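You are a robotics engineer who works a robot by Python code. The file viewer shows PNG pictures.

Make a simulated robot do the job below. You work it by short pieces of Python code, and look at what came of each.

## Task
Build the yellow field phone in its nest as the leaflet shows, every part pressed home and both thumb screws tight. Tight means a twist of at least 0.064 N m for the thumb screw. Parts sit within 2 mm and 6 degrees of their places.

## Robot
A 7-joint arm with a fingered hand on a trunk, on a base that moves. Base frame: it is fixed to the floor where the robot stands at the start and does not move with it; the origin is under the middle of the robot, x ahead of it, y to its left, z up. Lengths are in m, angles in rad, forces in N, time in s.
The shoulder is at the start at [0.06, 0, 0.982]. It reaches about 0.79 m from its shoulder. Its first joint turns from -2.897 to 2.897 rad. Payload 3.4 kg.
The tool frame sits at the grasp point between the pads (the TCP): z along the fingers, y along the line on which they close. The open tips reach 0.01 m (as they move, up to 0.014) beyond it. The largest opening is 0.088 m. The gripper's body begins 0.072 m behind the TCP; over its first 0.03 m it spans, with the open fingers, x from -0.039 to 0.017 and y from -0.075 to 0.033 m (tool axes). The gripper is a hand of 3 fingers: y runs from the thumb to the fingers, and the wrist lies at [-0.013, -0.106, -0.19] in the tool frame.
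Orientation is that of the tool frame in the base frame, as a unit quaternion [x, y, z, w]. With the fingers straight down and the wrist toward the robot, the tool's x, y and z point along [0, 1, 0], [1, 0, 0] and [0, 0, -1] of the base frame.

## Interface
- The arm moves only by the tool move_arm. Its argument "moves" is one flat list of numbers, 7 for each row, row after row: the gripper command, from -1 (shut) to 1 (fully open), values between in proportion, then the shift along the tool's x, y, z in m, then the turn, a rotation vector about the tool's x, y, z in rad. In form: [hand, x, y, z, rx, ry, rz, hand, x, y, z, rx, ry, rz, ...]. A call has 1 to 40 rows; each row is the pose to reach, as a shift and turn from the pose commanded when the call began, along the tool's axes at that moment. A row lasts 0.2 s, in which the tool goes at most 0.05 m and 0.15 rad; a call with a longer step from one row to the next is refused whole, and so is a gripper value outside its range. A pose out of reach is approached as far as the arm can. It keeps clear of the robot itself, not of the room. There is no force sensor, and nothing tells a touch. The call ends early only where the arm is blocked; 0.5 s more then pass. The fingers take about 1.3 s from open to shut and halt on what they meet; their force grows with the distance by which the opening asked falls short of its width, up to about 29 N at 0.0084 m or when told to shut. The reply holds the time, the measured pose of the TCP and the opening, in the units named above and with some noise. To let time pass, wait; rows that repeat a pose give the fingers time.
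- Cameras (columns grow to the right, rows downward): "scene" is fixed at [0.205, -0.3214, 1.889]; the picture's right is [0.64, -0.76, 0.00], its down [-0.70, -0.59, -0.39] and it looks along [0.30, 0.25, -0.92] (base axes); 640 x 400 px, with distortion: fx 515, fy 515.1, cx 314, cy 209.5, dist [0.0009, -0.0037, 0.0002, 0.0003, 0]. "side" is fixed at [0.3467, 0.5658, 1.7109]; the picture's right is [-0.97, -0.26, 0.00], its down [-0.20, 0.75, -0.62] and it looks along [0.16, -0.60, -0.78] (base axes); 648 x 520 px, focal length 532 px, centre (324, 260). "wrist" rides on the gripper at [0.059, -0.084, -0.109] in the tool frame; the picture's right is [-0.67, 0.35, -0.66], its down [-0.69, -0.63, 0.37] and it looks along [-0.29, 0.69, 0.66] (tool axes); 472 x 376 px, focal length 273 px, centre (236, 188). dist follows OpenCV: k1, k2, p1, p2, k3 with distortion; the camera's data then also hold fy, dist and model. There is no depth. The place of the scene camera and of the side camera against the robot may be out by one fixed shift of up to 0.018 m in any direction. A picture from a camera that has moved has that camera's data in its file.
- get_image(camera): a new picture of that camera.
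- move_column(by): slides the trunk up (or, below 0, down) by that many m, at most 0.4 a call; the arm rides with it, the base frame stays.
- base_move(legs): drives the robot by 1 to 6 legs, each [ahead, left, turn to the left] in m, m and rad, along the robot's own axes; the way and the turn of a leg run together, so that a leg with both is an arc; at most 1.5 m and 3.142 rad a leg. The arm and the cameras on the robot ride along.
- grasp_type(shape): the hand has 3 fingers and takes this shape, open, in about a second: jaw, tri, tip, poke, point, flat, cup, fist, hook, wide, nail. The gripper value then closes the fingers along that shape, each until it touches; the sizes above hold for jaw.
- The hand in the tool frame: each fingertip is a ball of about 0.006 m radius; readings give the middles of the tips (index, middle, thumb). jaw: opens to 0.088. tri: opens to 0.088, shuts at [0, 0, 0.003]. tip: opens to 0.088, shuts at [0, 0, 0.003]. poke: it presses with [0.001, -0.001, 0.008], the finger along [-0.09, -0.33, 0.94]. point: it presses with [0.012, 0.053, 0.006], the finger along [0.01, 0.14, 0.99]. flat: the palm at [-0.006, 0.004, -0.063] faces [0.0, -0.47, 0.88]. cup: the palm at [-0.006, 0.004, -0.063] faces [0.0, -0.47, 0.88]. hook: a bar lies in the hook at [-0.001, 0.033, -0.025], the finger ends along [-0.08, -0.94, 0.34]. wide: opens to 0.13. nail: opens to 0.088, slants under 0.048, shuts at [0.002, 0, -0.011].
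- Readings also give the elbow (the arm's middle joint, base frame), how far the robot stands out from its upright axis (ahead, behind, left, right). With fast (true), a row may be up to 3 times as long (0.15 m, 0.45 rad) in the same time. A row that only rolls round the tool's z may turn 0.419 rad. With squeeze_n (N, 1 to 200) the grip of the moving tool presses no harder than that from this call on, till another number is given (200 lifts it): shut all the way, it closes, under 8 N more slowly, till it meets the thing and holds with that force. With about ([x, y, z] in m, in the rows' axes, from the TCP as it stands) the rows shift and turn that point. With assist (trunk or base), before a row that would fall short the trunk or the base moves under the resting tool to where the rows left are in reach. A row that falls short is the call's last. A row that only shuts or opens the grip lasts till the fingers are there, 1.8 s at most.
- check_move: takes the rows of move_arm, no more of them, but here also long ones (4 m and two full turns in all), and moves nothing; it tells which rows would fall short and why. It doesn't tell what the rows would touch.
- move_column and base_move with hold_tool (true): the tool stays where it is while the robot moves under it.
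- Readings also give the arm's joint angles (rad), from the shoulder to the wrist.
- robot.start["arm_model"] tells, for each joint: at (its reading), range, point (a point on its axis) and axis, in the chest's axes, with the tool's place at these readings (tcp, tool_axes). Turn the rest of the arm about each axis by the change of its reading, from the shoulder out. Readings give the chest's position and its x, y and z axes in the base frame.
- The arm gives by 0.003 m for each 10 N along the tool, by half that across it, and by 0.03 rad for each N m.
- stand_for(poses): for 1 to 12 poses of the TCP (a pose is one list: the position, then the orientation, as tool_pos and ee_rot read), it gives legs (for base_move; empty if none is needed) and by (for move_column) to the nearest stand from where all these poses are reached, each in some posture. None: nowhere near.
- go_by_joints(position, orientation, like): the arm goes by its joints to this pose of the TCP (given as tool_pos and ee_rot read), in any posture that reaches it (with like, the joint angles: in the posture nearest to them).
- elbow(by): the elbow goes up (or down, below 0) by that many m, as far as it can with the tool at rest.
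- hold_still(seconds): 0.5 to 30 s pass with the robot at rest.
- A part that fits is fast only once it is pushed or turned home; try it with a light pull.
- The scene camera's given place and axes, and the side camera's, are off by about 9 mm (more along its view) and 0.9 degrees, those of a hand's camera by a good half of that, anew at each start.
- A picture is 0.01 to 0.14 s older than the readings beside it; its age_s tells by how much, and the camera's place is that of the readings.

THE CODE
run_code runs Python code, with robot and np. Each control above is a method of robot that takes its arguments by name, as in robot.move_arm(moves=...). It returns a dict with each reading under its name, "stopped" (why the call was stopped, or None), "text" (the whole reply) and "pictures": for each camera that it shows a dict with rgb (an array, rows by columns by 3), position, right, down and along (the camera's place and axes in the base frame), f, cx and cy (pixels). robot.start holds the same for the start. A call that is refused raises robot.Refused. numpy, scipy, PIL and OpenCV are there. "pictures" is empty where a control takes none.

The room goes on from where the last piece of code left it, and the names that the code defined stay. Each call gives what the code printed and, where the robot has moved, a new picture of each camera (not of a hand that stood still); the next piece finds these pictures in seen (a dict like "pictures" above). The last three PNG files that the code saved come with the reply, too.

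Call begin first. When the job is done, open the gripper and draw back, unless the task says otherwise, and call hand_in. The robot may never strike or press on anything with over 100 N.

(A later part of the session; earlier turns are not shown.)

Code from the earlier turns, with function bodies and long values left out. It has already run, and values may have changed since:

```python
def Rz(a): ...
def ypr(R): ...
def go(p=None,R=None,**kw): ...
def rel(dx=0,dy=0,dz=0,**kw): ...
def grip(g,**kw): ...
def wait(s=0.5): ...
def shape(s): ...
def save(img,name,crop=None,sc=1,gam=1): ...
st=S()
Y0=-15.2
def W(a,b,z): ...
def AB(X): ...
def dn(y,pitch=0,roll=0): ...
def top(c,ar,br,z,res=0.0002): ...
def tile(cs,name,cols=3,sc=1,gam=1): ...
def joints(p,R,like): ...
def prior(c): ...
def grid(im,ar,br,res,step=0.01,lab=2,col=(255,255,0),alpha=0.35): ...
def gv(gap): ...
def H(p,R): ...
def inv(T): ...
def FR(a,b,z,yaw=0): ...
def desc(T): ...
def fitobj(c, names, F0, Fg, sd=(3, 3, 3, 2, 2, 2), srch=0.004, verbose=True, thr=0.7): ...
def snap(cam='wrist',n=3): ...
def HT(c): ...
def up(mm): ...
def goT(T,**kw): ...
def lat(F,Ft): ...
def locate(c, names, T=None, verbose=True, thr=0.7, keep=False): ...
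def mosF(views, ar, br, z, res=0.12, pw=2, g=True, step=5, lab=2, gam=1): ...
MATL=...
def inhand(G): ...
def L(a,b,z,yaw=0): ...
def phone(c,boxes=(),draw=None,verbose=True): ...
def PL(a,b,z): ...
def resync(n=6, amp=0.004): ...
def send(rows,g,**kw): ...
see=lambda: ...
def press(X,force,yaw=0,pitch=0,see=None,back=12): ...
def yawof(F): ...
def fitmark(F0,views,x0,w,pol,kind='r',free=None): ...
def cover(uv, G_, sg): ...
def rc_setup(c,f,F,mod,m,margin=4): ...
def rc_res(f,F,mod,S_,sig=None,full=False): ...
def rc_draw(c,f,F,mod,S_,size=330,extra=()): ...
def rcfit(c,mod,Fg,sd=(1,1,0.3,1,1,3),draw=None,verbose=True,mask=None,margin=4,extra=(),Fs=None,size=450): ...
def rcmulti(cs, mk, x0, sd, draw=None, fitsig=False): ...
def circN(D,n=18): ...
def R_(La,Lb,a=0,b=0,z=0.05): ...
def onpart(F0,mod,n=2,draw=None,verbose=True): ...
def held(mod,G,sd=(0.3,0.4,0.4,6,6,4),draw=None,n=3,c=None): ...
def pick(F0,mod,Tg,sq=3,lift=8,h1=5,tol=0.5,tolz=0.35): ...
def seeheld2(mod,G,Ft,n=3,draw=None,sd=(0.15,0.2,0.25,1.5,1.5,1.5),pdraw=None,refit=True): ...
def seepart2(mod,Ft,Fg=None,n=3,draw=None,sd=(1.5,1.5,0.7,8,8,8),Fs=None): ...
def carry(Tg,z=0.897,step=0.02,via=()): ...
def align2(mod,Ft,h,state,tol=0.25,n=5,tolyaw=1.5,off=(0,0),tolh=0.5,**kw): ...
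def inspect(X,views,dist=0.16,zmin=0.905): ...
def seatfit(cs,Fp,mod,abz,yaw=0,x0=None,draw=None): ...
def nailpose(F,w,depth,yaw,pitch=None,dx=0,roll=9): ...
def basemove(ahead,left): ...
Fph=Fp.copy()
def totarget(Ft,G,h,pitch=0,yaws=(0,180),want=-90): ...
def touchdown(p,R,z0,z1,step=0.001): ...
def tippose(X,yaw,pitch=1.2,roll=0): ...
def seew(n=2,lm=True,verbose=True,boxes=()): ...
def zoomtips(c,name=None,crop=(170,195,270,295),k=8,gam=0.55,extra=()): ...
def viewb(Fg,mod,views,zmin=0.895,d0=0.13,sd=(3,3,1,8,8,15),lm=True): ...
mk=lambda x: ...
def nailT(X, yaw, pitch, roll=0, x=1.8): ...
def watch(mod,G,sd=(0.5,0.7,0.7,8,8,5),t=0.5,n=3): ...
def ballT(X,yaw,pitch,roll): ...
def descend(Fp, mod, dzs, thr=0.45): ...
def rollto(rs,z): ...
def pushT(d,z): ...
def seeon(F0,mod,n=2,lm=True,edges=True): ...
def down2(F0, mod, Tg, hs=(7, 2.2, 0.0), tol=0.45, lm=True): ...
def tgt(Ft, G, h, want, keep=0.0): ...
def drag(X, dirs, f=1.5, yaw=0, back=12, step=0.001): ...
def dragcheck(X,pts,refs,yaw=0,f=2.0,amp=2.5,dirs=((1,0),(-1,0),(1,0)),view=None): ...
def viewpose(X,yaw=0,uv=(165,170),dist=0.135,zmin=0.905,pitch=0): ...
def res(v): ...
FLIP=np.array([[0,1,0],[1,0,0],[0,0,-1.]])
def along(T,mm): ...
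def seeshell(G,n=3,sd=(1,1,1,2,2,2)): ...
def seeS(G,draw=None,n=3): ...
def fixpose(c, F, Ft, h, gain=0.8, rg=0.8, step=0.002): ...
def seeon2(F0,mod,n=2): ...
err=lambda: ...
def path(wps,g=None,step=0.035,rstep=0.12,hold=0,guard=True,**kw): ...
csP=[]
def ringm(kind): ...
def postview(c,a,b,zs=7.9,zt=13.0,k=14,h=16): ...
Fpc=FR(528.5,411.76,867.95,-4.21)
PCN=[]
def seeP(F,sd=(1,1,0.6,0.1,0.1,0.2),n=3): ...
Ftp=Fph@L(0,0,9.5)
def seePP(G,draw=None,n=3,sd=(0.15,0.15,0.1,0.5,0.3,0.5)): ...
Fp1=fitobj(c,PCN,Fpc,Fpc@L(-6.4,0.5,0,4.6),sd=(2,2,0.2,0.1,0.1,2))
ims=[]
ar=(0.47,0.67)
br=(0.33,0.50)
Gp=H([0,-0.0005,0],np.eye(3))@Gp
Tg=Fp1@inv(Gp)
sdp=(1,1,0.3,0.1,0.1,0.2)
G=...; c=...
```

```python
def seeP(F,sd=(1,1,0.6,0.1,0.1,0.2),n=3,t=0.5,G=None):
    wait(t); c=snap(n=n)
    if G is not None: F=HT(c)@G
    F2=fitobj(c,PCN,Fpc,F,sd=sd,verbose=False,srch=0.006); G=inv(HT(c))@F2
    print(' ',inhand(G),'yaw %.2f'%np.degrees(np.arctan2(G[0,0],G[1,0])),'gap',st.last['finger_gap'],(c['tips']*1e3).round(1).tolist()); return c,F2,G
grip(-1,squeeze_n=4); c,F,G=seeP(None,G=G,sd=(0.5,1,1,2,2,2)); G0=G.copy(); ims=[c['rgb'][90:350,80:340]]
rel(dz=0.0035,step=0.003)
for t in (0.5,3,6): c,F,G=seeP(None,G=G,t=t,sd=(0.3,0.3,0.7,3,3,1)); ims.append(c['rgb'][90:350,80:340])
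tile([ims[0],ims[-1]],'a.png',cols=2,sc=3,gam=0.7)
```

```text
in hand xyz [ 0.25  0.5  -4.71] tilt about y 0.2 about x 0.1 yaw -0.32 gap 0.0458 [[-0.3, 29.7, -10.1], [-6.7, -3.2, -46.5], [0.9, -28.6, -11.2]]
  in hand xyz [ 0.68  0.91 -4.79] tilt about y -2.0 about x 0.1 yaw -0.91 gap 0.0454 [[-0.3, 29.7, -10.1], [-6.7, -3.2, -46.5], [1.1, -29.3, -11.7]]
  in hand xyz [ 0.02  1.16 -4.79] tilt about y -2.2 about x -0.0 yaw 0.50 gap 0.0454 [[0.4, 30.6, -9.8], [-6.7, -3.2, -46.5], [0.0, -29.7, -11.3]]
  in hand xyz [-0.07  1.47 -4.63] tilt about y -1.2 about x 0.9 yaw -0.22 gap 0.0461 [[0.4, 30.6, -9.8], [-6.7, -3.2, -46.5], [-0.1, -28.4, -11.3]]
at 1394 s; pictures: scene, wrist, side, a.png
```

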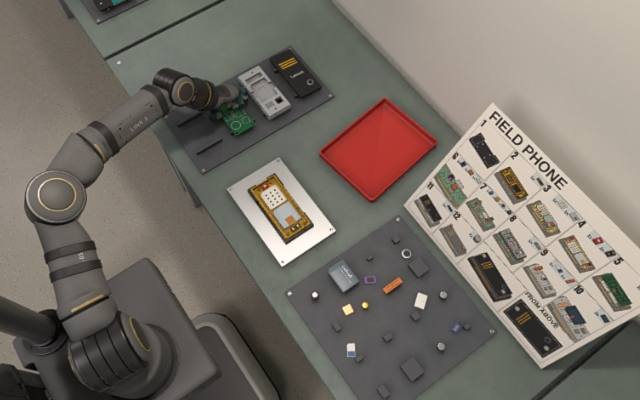

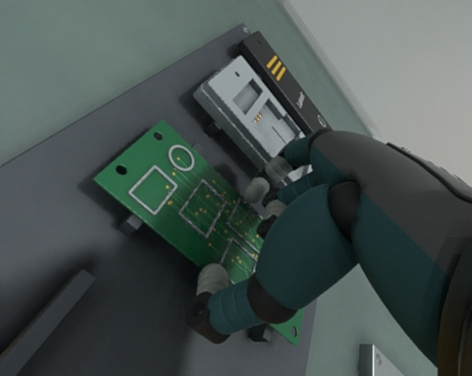

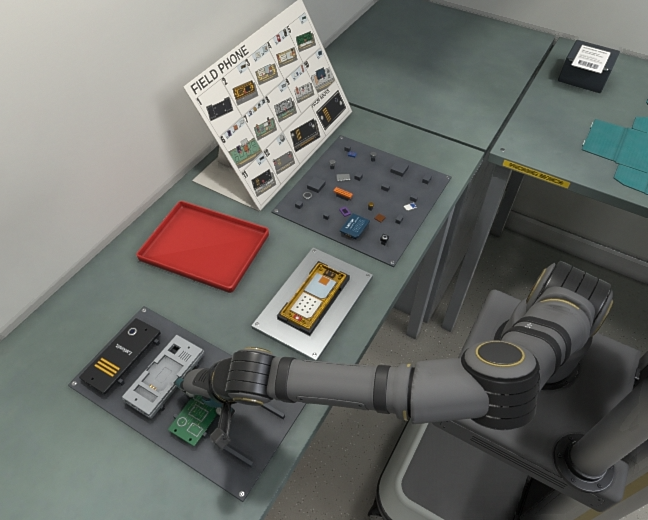

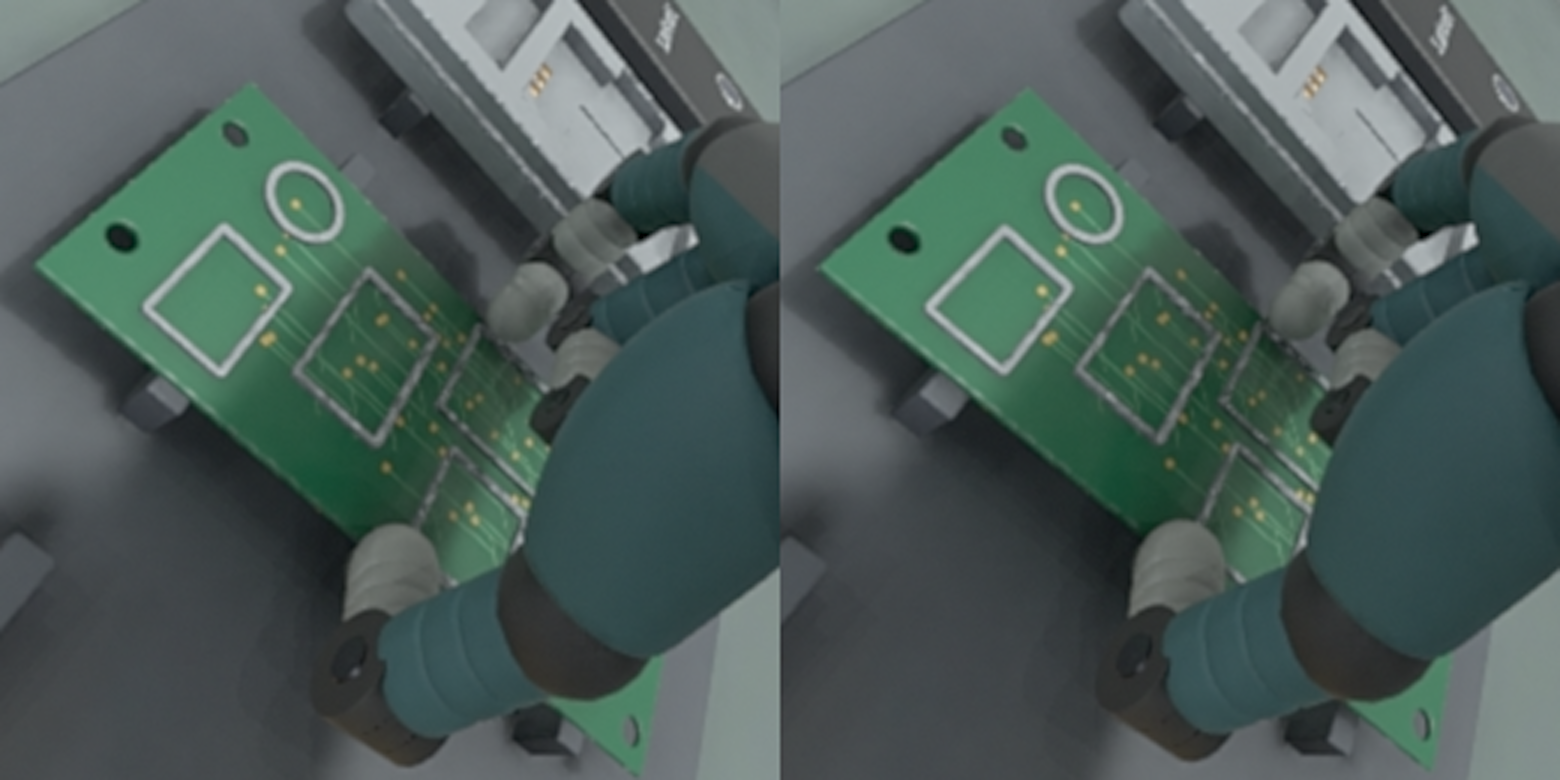

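```python
rel(dz=0.005,step=0.003); c,F,G=seeP(None,G=G,sd=(0.3,0.3,0.7,3,3,1)); print(desc(F))
p0=st.p.copy()
for k in range(2):
    path([(p0+W(0,0.004,0.003),st.R),(p0+W(0,-0.004,0),st.R),(p0+W(0.004,0,0.003),st.R),(p0+W(-0.004,0,0),st.R),(p0,st.R)],step=0.009,guard=False)
    c,F,G=seeP(None,G=G,t=2,sd=(0.3,0.3,0.7,3,3,1))
zoomtips(c,'a.png',crop=(165,160,295,350),k=5,gam=0.6)
```

```text
in hand xyz [-0.1   1.72 -4.26] tilt about y -3.7 about x 0.8 yaw -0.27 gap 0.0461 [[0.4, 30.6, -9.8], [-6.7, -3.2, -46.5], [-0.1, -28.4, -11.3]]
abz [527.15 413.35 874.85] yaw 0.12 tilt(about b,a) 0.87 -3.96
  in hand xyz [-0.12  1.97 -4.06] tilt about y -4.6 about x 0.6 yaw -0.26 gap 0.0461 [[0.4, 30.6, -9.8], [-6.7, -3.2, -46.5], [-0.1, -28.4, -11.3]]
  in hand xyz [-0.13  2.15 -3.87] tilt about y -5.8 about x 0.5 yaw -0.25 gap 0.0461 [[0.4, 30.6, -9.8], [-6.7, -3.2, -46.5], [-0.1, -28.4, -11.3]]
at 1402 s; pictures: scene, wrist, side, a.png
```

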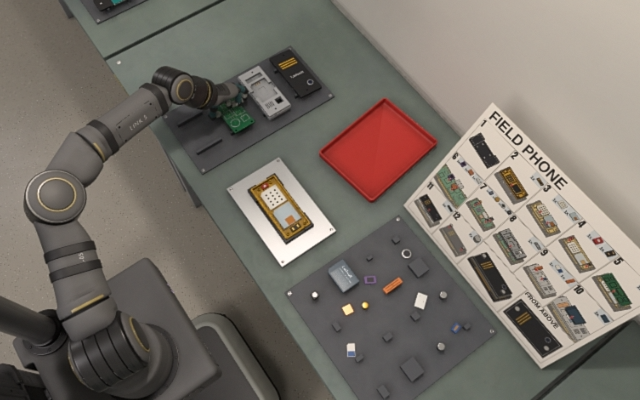

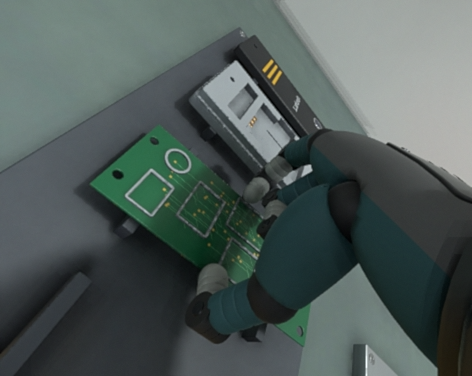

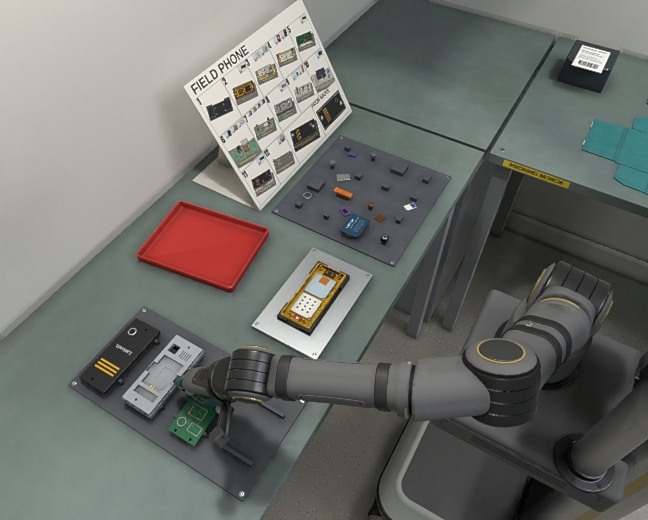

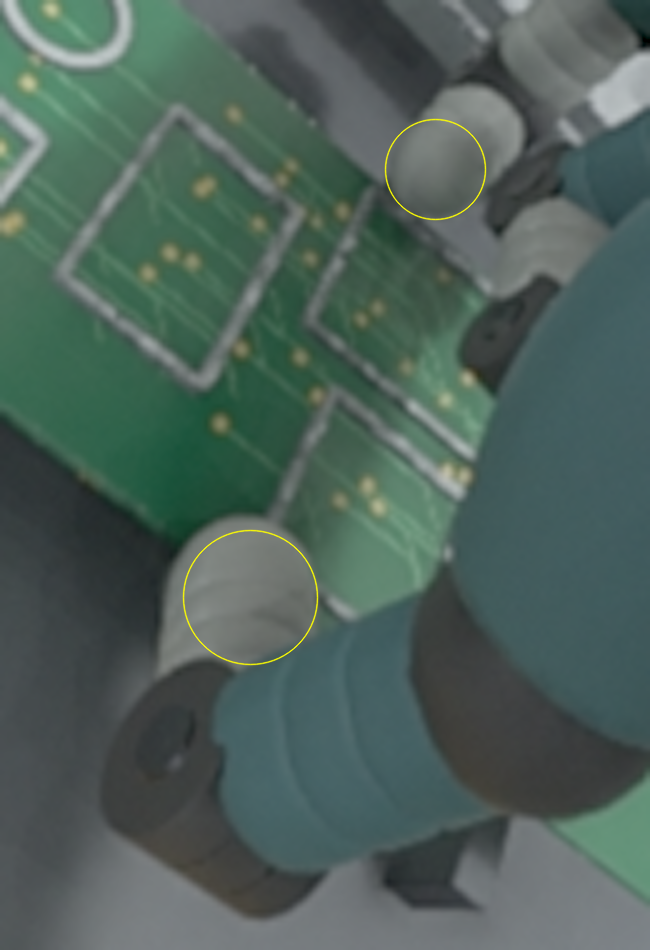

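```python
Gfix=G.copy(); dv=(G[:3,3]-np.array([0.059,-0.084,-0.109])); Gfix[:3,3]-=dv/dv[2]*0.0008
Rn=dn(0.2,0,7); go(st.p+st.R@G[:3,3]-Rn@G[:3,3],Rn,step=0.003,rstep=0.05,guard=False)
def seeP2(G,t=0.5):
    Gg=G.copy(); Gg[:3,3]=Gfix[:3,3]; return seeP(None,G=Gg,t=t,sd=(0.3,0.3,0.3,3,3,1))
for t in (0.5,4,4,4): c,F,G=seeP2(G,t)
print(desc(F))
```

```text
in hand xyz [ 0.02  1.57 -4.5 ] tilt about y -8.7 about x 1.1 yaw -0.40 gap 0.0461 [[0.4, 30.6, -9.8], [-6.7, -3.2, -46.5], [-0.1, -28.4, -11.3]]
  in hand xyz [ 0.02  1.57 -4.51] tilt about y -8.8 about x 1.0 yaw -0.42 gap 0.0461 [[0.4, 30.6, -9.8], [-6.7, -3.2, -46.5], [-0.1, -28.4, -11.3]]
  in hand xyz [ 0.02  1.57 -4.51] tilt about y -8.9 about x 1.0 yaw -0.43 gap 0.0461 [[0.4, 30.6, -9.8], [-6.7, -3.2, -46.5], [-0.1, -28.4, -11.3]]
  in hand xyz [ 0.21  0.81 -4.25] tilt about y -12.2 about x -2.0 yaw 0.40 gap 0.0485 [[-0.6, 29.7, -11.1], [-6.7, -3.2, -46.5], [-0.5, -29.2, -9.8]]
abz [525.15 413.95 874.49] yaw 0.15 tilt(about b,a) -2.24 -5.67
at 1415 s; pictures: scene, wrist, side
```

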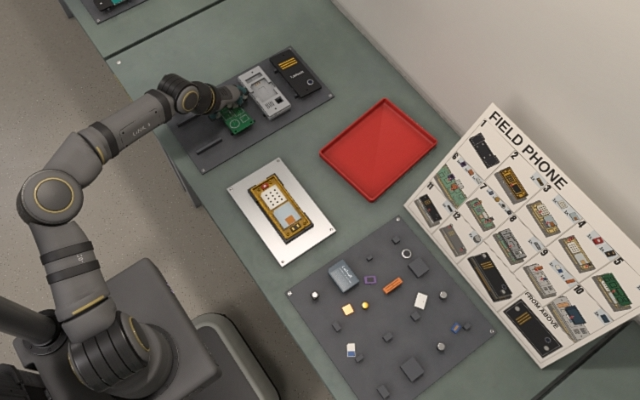

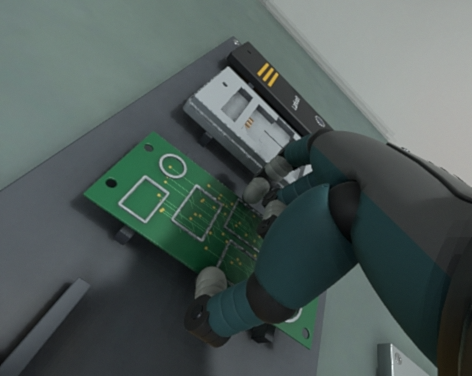

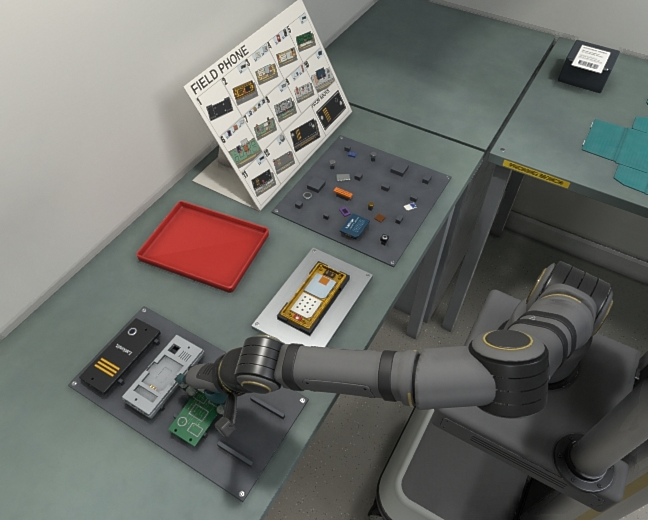

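```python
Gfix=G.copy(); Tg=up(12)@Ftp@inv(G); print(ypr(Tg[:3,:3])-[Y0,0,0],AB(Tg[:3,3])*1e3)
go(st.p+[0,0,0.004],Rz(yawof(F)-yawof(Ftp))@Tg[:3,:3],step=0.003,rstep=0.04,guard=False)
go(np.r_[st.p[:2],0.895],step=0.006)
print(st.last['finger_gap'])
go(np.r_[Tg[:2,3],0.895],Tg[:3,:3],step=0.016)
print(st.last['finger_gap'])
def seePP(G,draw=None,n=3,sd=(0.25,0.3,0.2,3,3,1)):
    Gg=G.copy(); Gg[2,3]=Gfix[2,3]
    wait(0.5); c=snap(n=n); phone(c,boxes=[(HT(c)@G,54,132,-1.6,1.8)],verbose=False,draw=draw); q=st.fq
    F=fitobj(c,PCN,Fpc,HT(c)@Gg,sd=sd,verbose=False,srch=0.006); Ft=c['Fph']@L(0,0,9.5); e=lat(F,Ft)
    print('  e',e.round(2),'shell',lat(c['Fph'],Fph)[[0,1,5]].round(2),np.round(q,2),'h-cmd',(AB(c['P']-c['cp'])*1e3).round(1),'h-read',(AB(c['P']-prior(c)[0])*1e3).round(1),inhand(inv(HT(c))@F),st.last['finger_gap']); return c,F,e,Ft
c,F,e,Ft=seePP(G,draw='a.png')
```

```text
[-0.28 -1.95 12.12] [480.9935 140.0817 886.5286]
0.0485
0.0459
  e [ 0.27 -0.14 19.69 -5.79  2.87 -1.02] shell [-0.03  0.14 -0.06] [ 0.   61.    0.01] h-cmd [ 0.1 -0.3 -0.8] h-read [ 0.2 -0.3 -0.6] in hand xyz [ 0.49  0.99 -4.18] tilt about y -17.7 about x 1.1 0.0459
at 1422 s; pictures: scene, wrist, side, aw.png, a.png
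```

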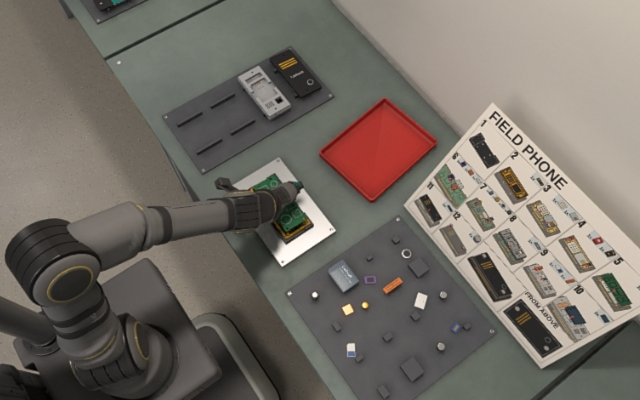

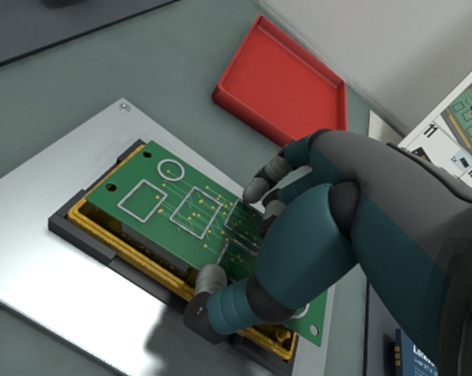

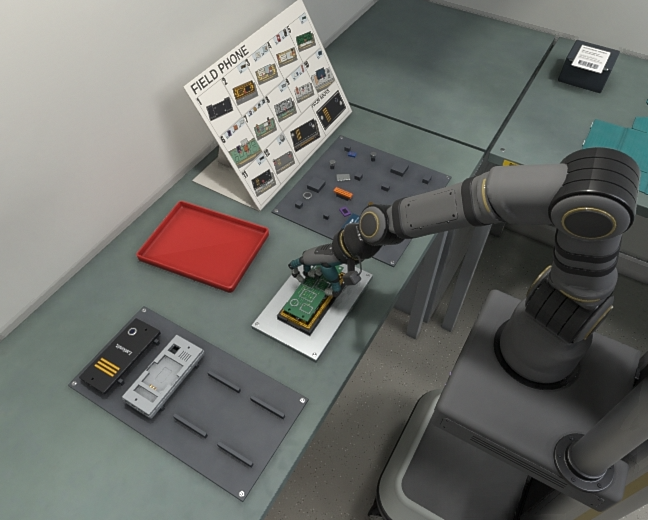

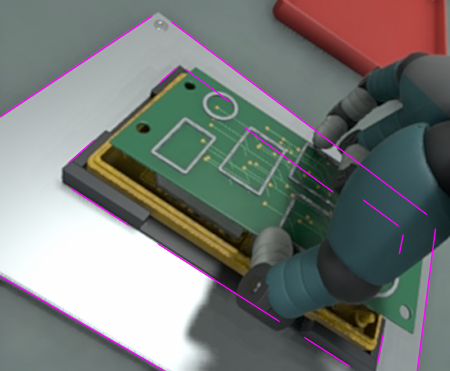

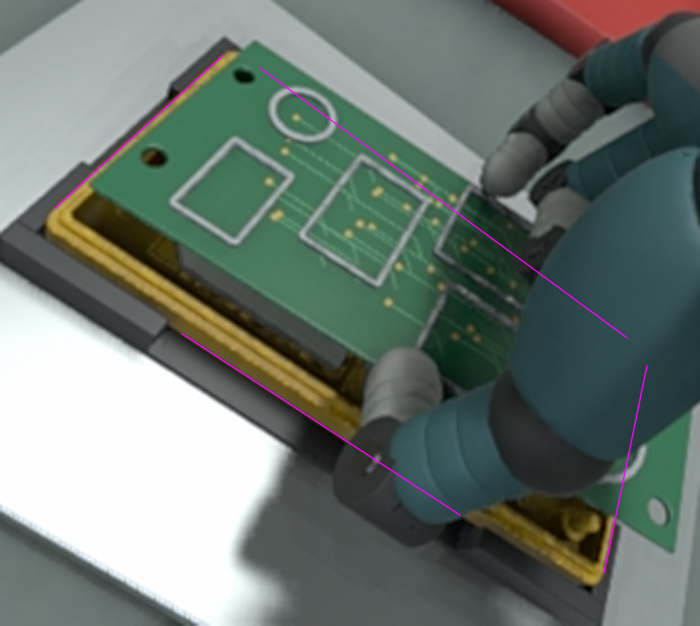

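```python
fixpose(c,F,Ft,10.5,gain=1,rg=1,step=0.004); c,F,e,Ft=seePP(inv(HT(c))@F)
fixpose(c,F,Ft,8.6,gain=0.8,rg=0.8); c,F,e,Ft=seePP(inv(HT(c))@F,draw='a.png')
```

```text
e [ 0.19 -0.2  10.29 -3.04 -0.69  1.53] shell [-0.11 -0.   -0.03] [ 0.   59.    0.01] h-cmd [ 0.1 -0.2 -1. ] h-read [-0.5 -0.7 -0.2] in hand xyz [ 0.12  1.05 -4.3 ] tilt about y -21.0 about x 0.4 0.046
  e [-0.13  0.02  8.51 -0.3   0.71 -0.54] shell [-0.12 -0.01 -0.05] [ 0.   53.    0.01] h-cmd [-0.2 -0.8 -1. ] h-read [-0.7 -0.5 -0.4] in hand xyz [ 0.68  1.21 -4.07] tilt about y -20.7 about x 1.3 0.046
at 1426 s; pictures: scene, wrist, side, aw.png, a.png
```

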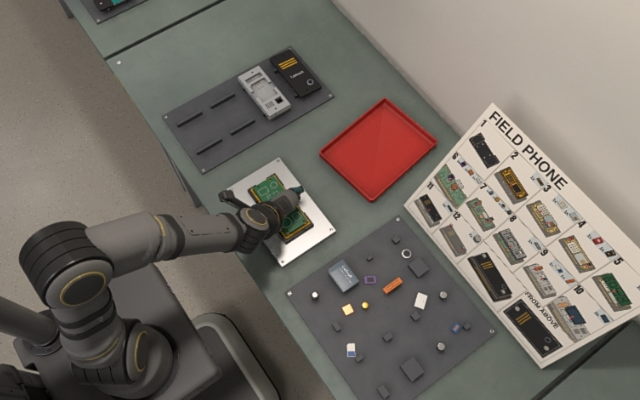

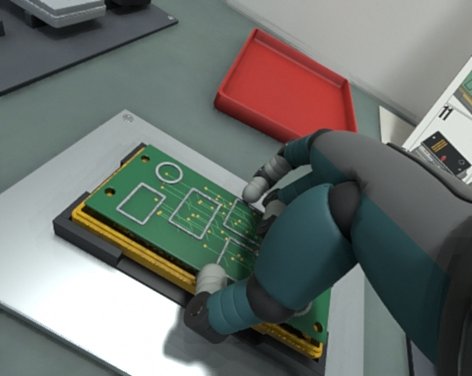

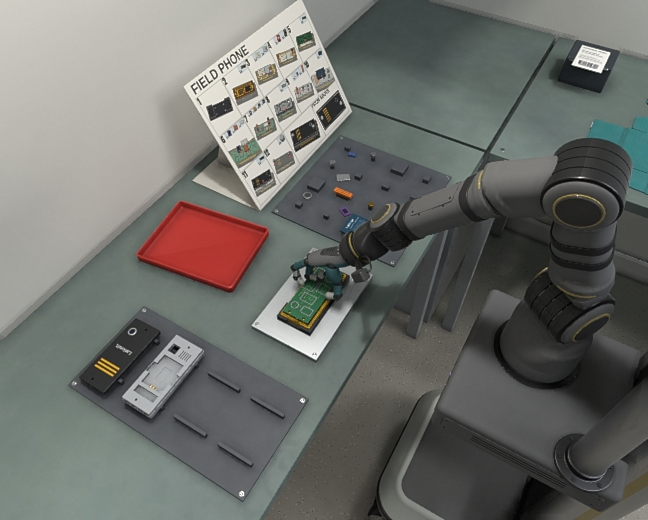

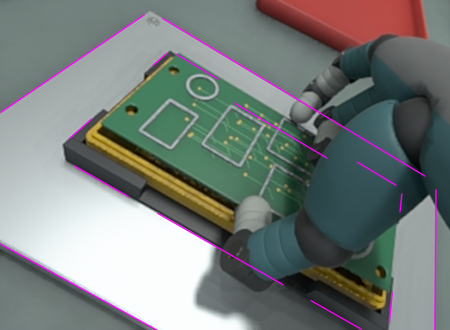

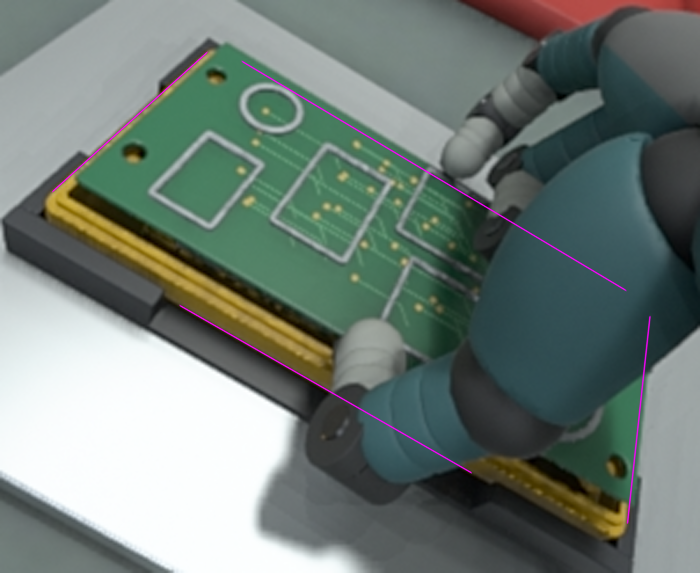

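```python
fixpose(c,F,Ft,6.0,gain=0.6,rg=0.5); c,F,e,Ft=seePP(inv(HT(c))@F)
if np.abs(e[3:5]).max()<2.5 and e[2]<7:
    fixpose(c,F,Ft,4.2,gain=0.5,rg=0.3); c,F,e,Ft=seePP(inv(HT(c))@F)
save(c,'a.png',crop=(50,120,350,370),sc=4,gam=0.7)
```

```text
e [ 0.42  0.18  5.95  0.55  0.48 -0.73] shell [-0.1  -0.06 -0.04] [ 0.   52.    0.03] h-cmd [ 0.2 -0.7 -1.2] h-read [-0.4 -1.5 -0.2] in hand xyz [ 0.77  1.26 -4.17] tilt about y -19.8 about x 1.1 0.046
  e [ 0.11  0.06  4.75 -0.09 -0.01 -0.53] shell [-0.19  0.04 -0.06] [ 0.   53.    0.01] h-cmd [ 0.  -0.7 -0.7] h-read [-0.5 -0.5  0.5] in hand xyz [ 0.8   1.27 -4.17] tilt about y -20.1 about x 1.0 0.046
at 1429 s; pictures: scene, wrist, side, a.png
```

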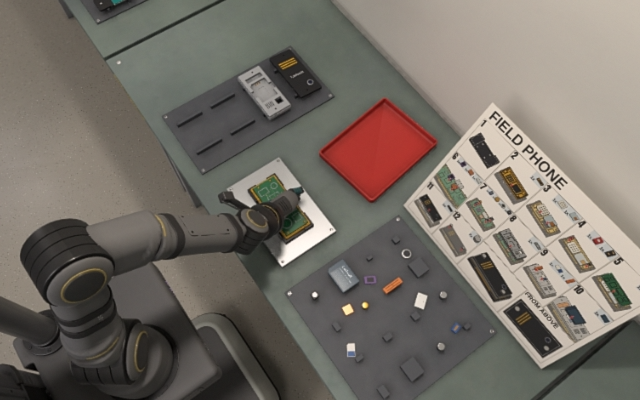

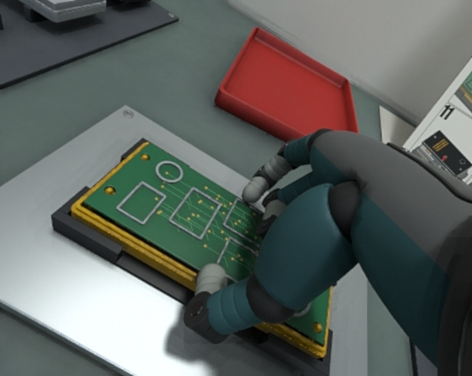

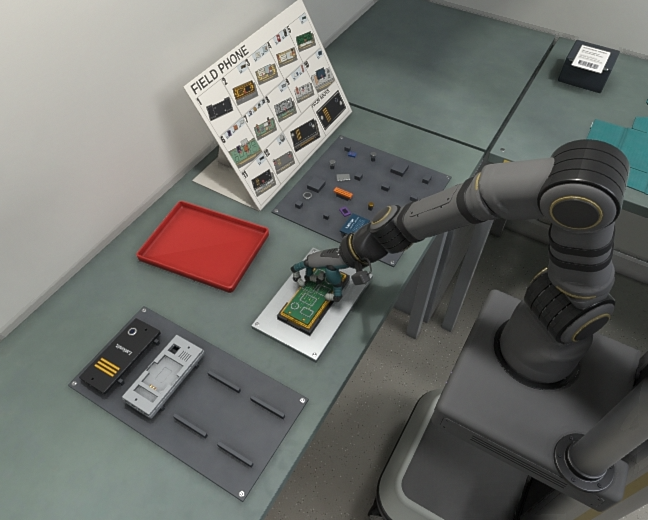

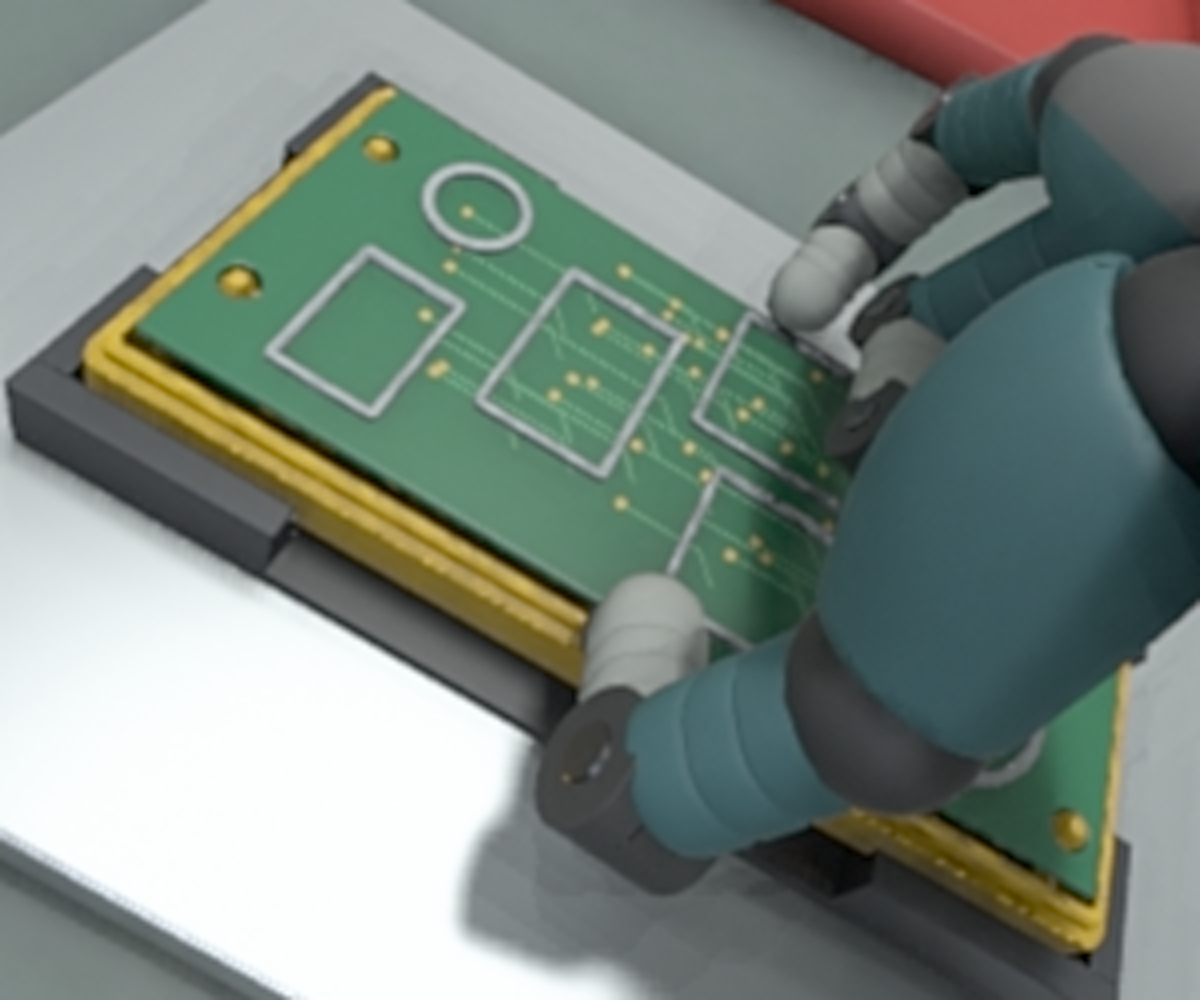

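```python
send([(st.p-st.R[:,2]*0.001,st.R)]*3,gv(0.052),squeeze_n=200); wait(0.5); print(st.last['fingertips'],st.last['finger_gap'])
c,F,e,Ft=seePP(inv(HT(c))@Ft,sd=(1,1,3,3,3,1)) if False else (snap(n=3),None,None,Ft)
save(c,'b.png',crop=(50,120,350,370),sc=3,gam=0.7)
rel(dz=0.008,step=0.002); rel(dz=0.03,step=0.01); go(st.p+[0,0,0.005],dn(0)); shape('poke'); grip(-1,squeeze_n=200); resync()
cs,Fp=inspect(PL(0,0,9.5),[(-45,0,(150,160)),(25,0,(150,180))],dist=0.16,zmin=0.91)
for c in cs: F=fitobj(c,PCN,Fpc,c['Fph']@L(0,0,9.5),sd=(1,1,2,1,1,1),verbose=False); print(lat(F,c['Fph']).round(2))
tile([c['rgb'] for c in cs],'a.png',cols=2,sc=2,gam=0.8)
```

```text
[[-0.0001, 0.0315, -0.0078], [-0.0067, -0.0035, -0.0396], [0.0003, -0.0324, -0.0093]] 0.0512
resync [ 0.23  0.02 -0.54] [-4.9  1.  -1.1]
  shell [-0.04 -0.11 -0.02] [0.13 0.1  0.1 ]
[ 0.37  0.24  9.06 -0.38  0.09 -0.4 ]
[ 0.28 -0.21  9.24  0.12  0.27 -0.03]
at 1450 s; pictures: scene, wrist, side, b.png, a.png
```

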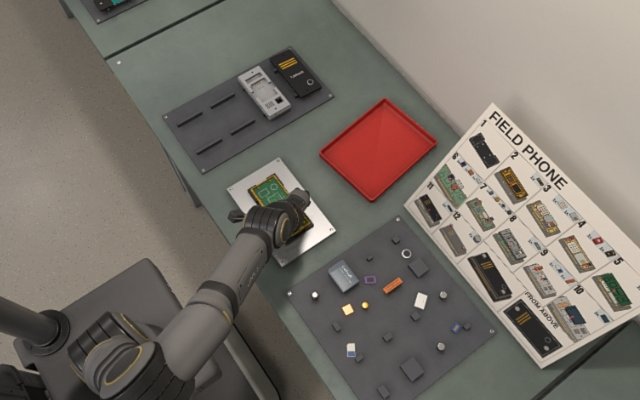

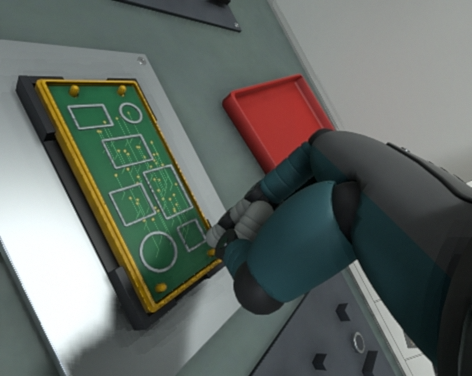

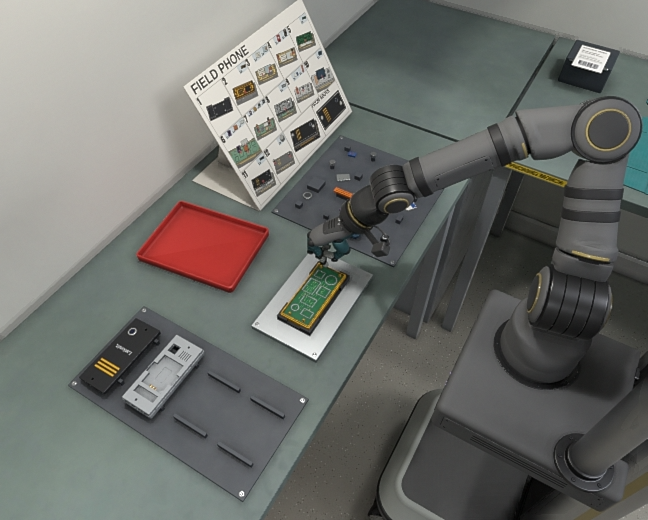

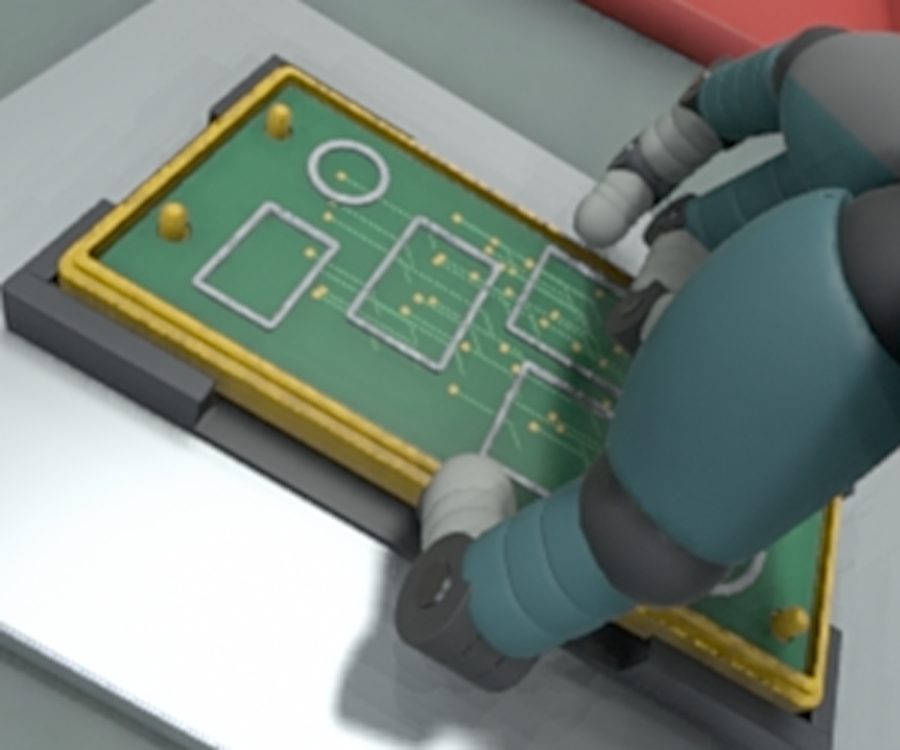

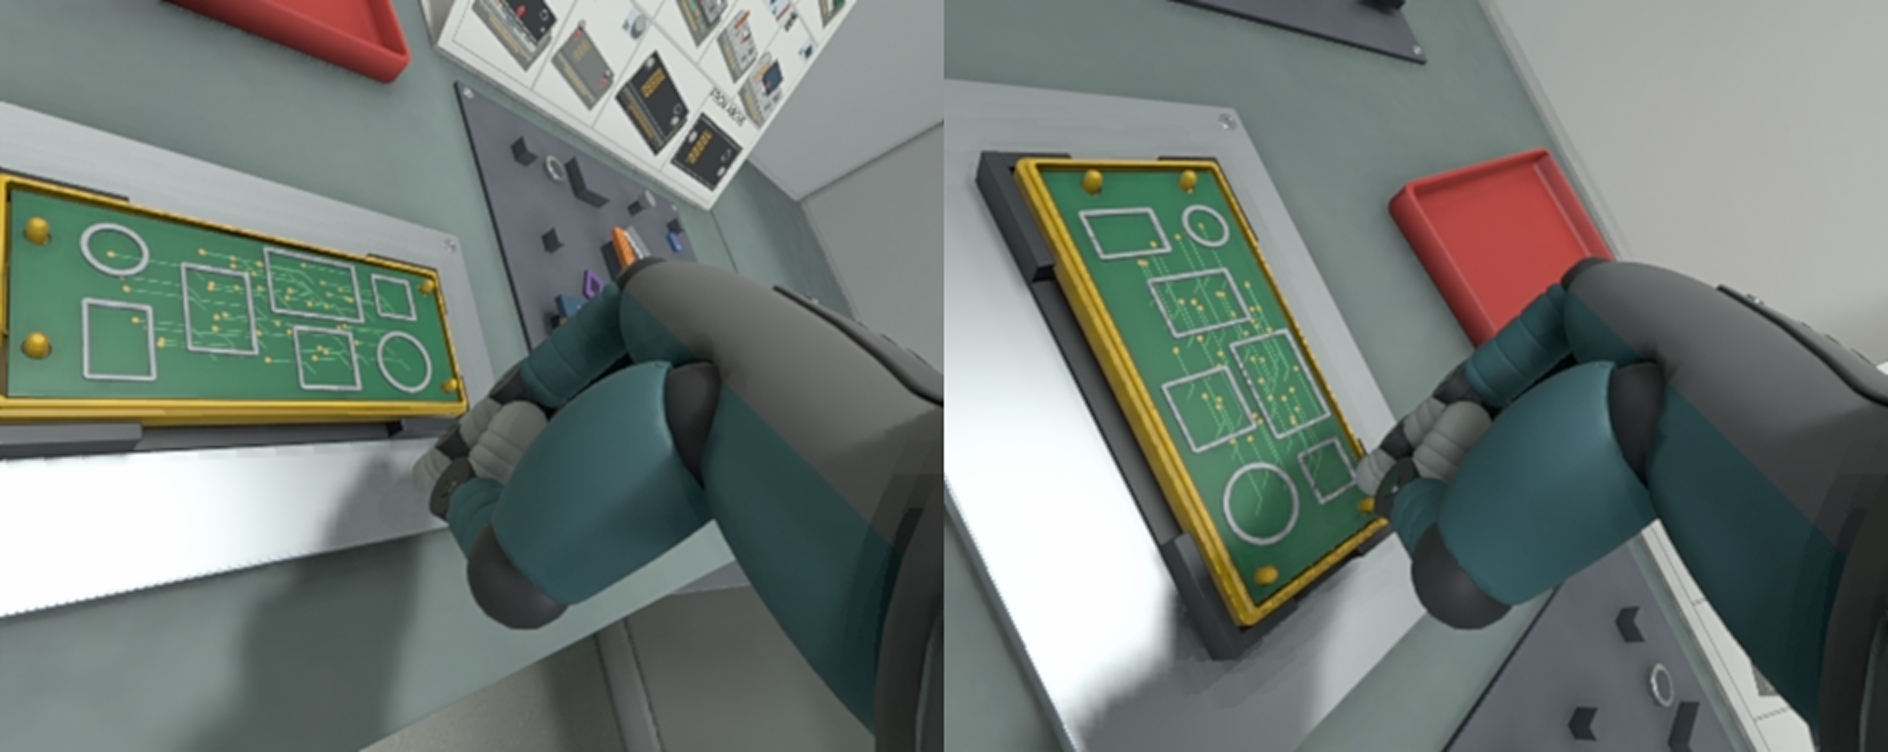

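```python
for X in (PL(-1.5,20,9.2),PL(-1.5,55,9.2),PL(1,-56,9.2)):
    go(np.r_[X[:2],0.907],dn(0)); c=press(X,33); rel(dz=0.01)
csB,Fp=inspect(PL(0,0,9.5),[(-80,0,(150,150)),(-40,0,(150,160)),(25,0,(150,180)),(65,0,(160,160))],dist=0.16,zmin=0.91)
es=[]
for c in csB: F=fitobj(c,PCN,Fpc,c['Fph']@L(0,0,9.2),sd=(1,1,2,1,1,1),verbose=False); es.append(lat(F,Fph)); print(lat(F,c['Fph']).round(2),es[-1].round(2))
print(np.mean(es,0).round(2))
```

```text
pressed: tip at [-0.63 20.7   8.5 ] force 31 N
  pressed: tip at [ 1.   54.8   8.74] force 31 N
  pressed: tip at [  4.74 -55.29   5.09] force 19 N
  shell [-0.52 -0.03 -0.06] [0.23 0.48 0.1 ]
[ 0.15  0.24  8.73 -0.29 -0.01 -0.03] [-0.38 -0.4   8.74 -0.3  -0.01 -0.03]
[ 0.05 -0.02  9.   -0.29  0.04 -0.21] [-0.54 -0.21  9.02 -0.29  0.04 -0.17]
[-0.01 -0.27  9.23  0.11  0.28  0.05] [-0.81 -0.26  9.23  0.11  0.28 -0.  ]
[-0.26 -0.86  8.87  0.21 -0.03  0.25] [-0.42 -0.17  8.86  0.21 -0.03  0.04]
[-0.54 -0.26  8.96 -0.07  0.07 -0.04]
at 1494 s; pictures: scene, wrist, side
```

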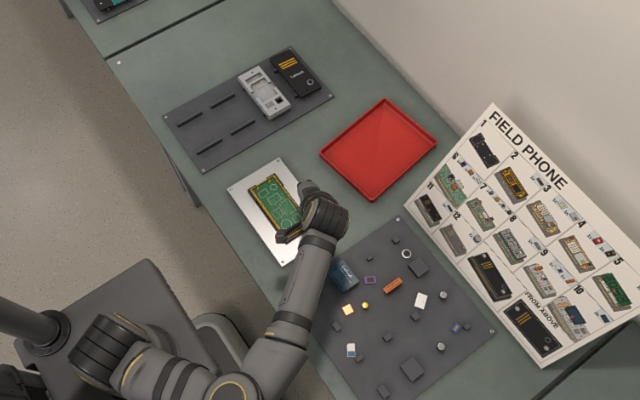

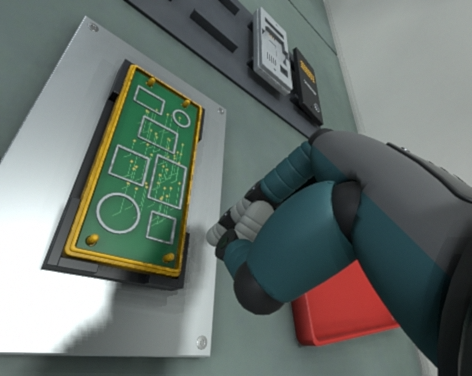

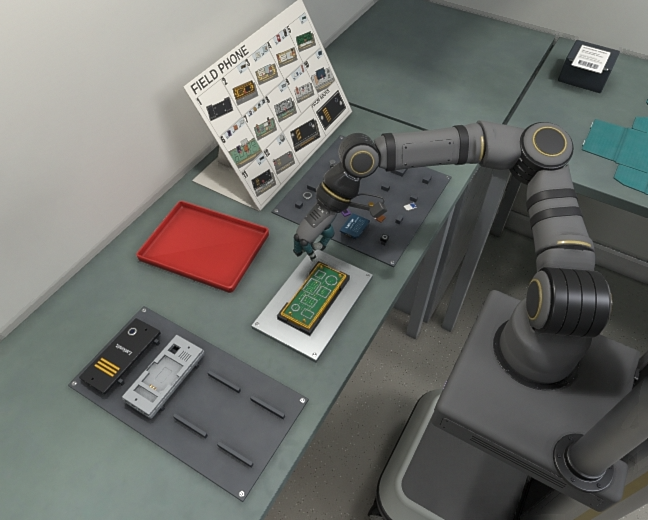

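```python
Fbd=Fph@L(-0.54,-0.26,9.0,-0.04); st.ph_h=11
go(W(0.50,0.10,0.96),dn(0))
ab=AB(np.r_[st.last['robot x, y, heading'][:2],0]); basemove(0.03-ab[0],-0.07-ab[1])
joints(W(0.55,-0.05,0.95),dn(0),[0.1,0.25,-0.15,1.8,0.3,0.6,-0.2]); resync()
csM=[]
for X,y in ((W(0.56,-0.10,0.86),10),(W(0.60,-0.22,0.86),0),(W(0.46,-0.14,0.86),35)):
    p=viewpose(X,y,(150,160),0.19,zmin=0.93); go(p,dn(y)); wait(0.5); c=snap(n=3); locate(c,MATL); csM.append(c)
print(MATL)
ar=(0.39,0.70); br=(-0.33,-0.01)
FT=FR(0,0,0)
save(mosF([(c,FT) for c in csM],(390,700),(-330,-10),858,res=0.3,step=10,gam=0.7),'a.png')
```

```text
base None [ 0.0306 -0.0724  1.0136]
 t 1497.5 p [ 0.4892 -0.1376  0.9585] ypr [-15.28   0.23   0.11] err mm [-0.3 -0.6 -0.2] rot mrad [-4.  2. -0.] gap 0.0001 stop None
 t 1500.3 p [ 0.5186 -0.193   0.9507] ypr [-15.11  -0.07  -0.09] err mm [ 1.  -0.5  0.7] rot mrad [ 1. -2. -1.] gap 0.0001 stop None
[-0.222, 0.134, -0.206, 1.969, 0.024, 0.394, 0.007] [ 0.1599 -0.0647  1.2683]
resync [ 0.84 -0.3   0.25] [-2.2 -0.3 -1.2]
  hand abz [ 513.93 -167.81  932.62] vs cmd [-0.81 -1.3   0.45] vs read [-0.1  0.4  0.1] rot [-0.08  0.03 -0.02] speaker antenna battery copper gold ms0
  hand abz [ 542.77 -277.42  931.58] vs cmd [-1.11  0.23 -0.58] vs read [-0.9 -0.1  0. ] rot [0.21 0.25 0.22] speaker shield blue antenna
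  hand abz [ 446.56 -219.83  930.51] vs cmd [-0.53 -0.42 -1.66] vs read [-0.4 -0.  -0.9] rot [0.16 0.18 0.13] antenna battery copper sim camera gold
['purple', 'speaker', 'shield', 'blue', 'antenna', 'battery', 'copper', 'sim', 'camera', 'gold', 'ms0', 'ms1', 'ms2', 'ms3']
at 1513 s; pictures: scene, wrist, side, a.png
```

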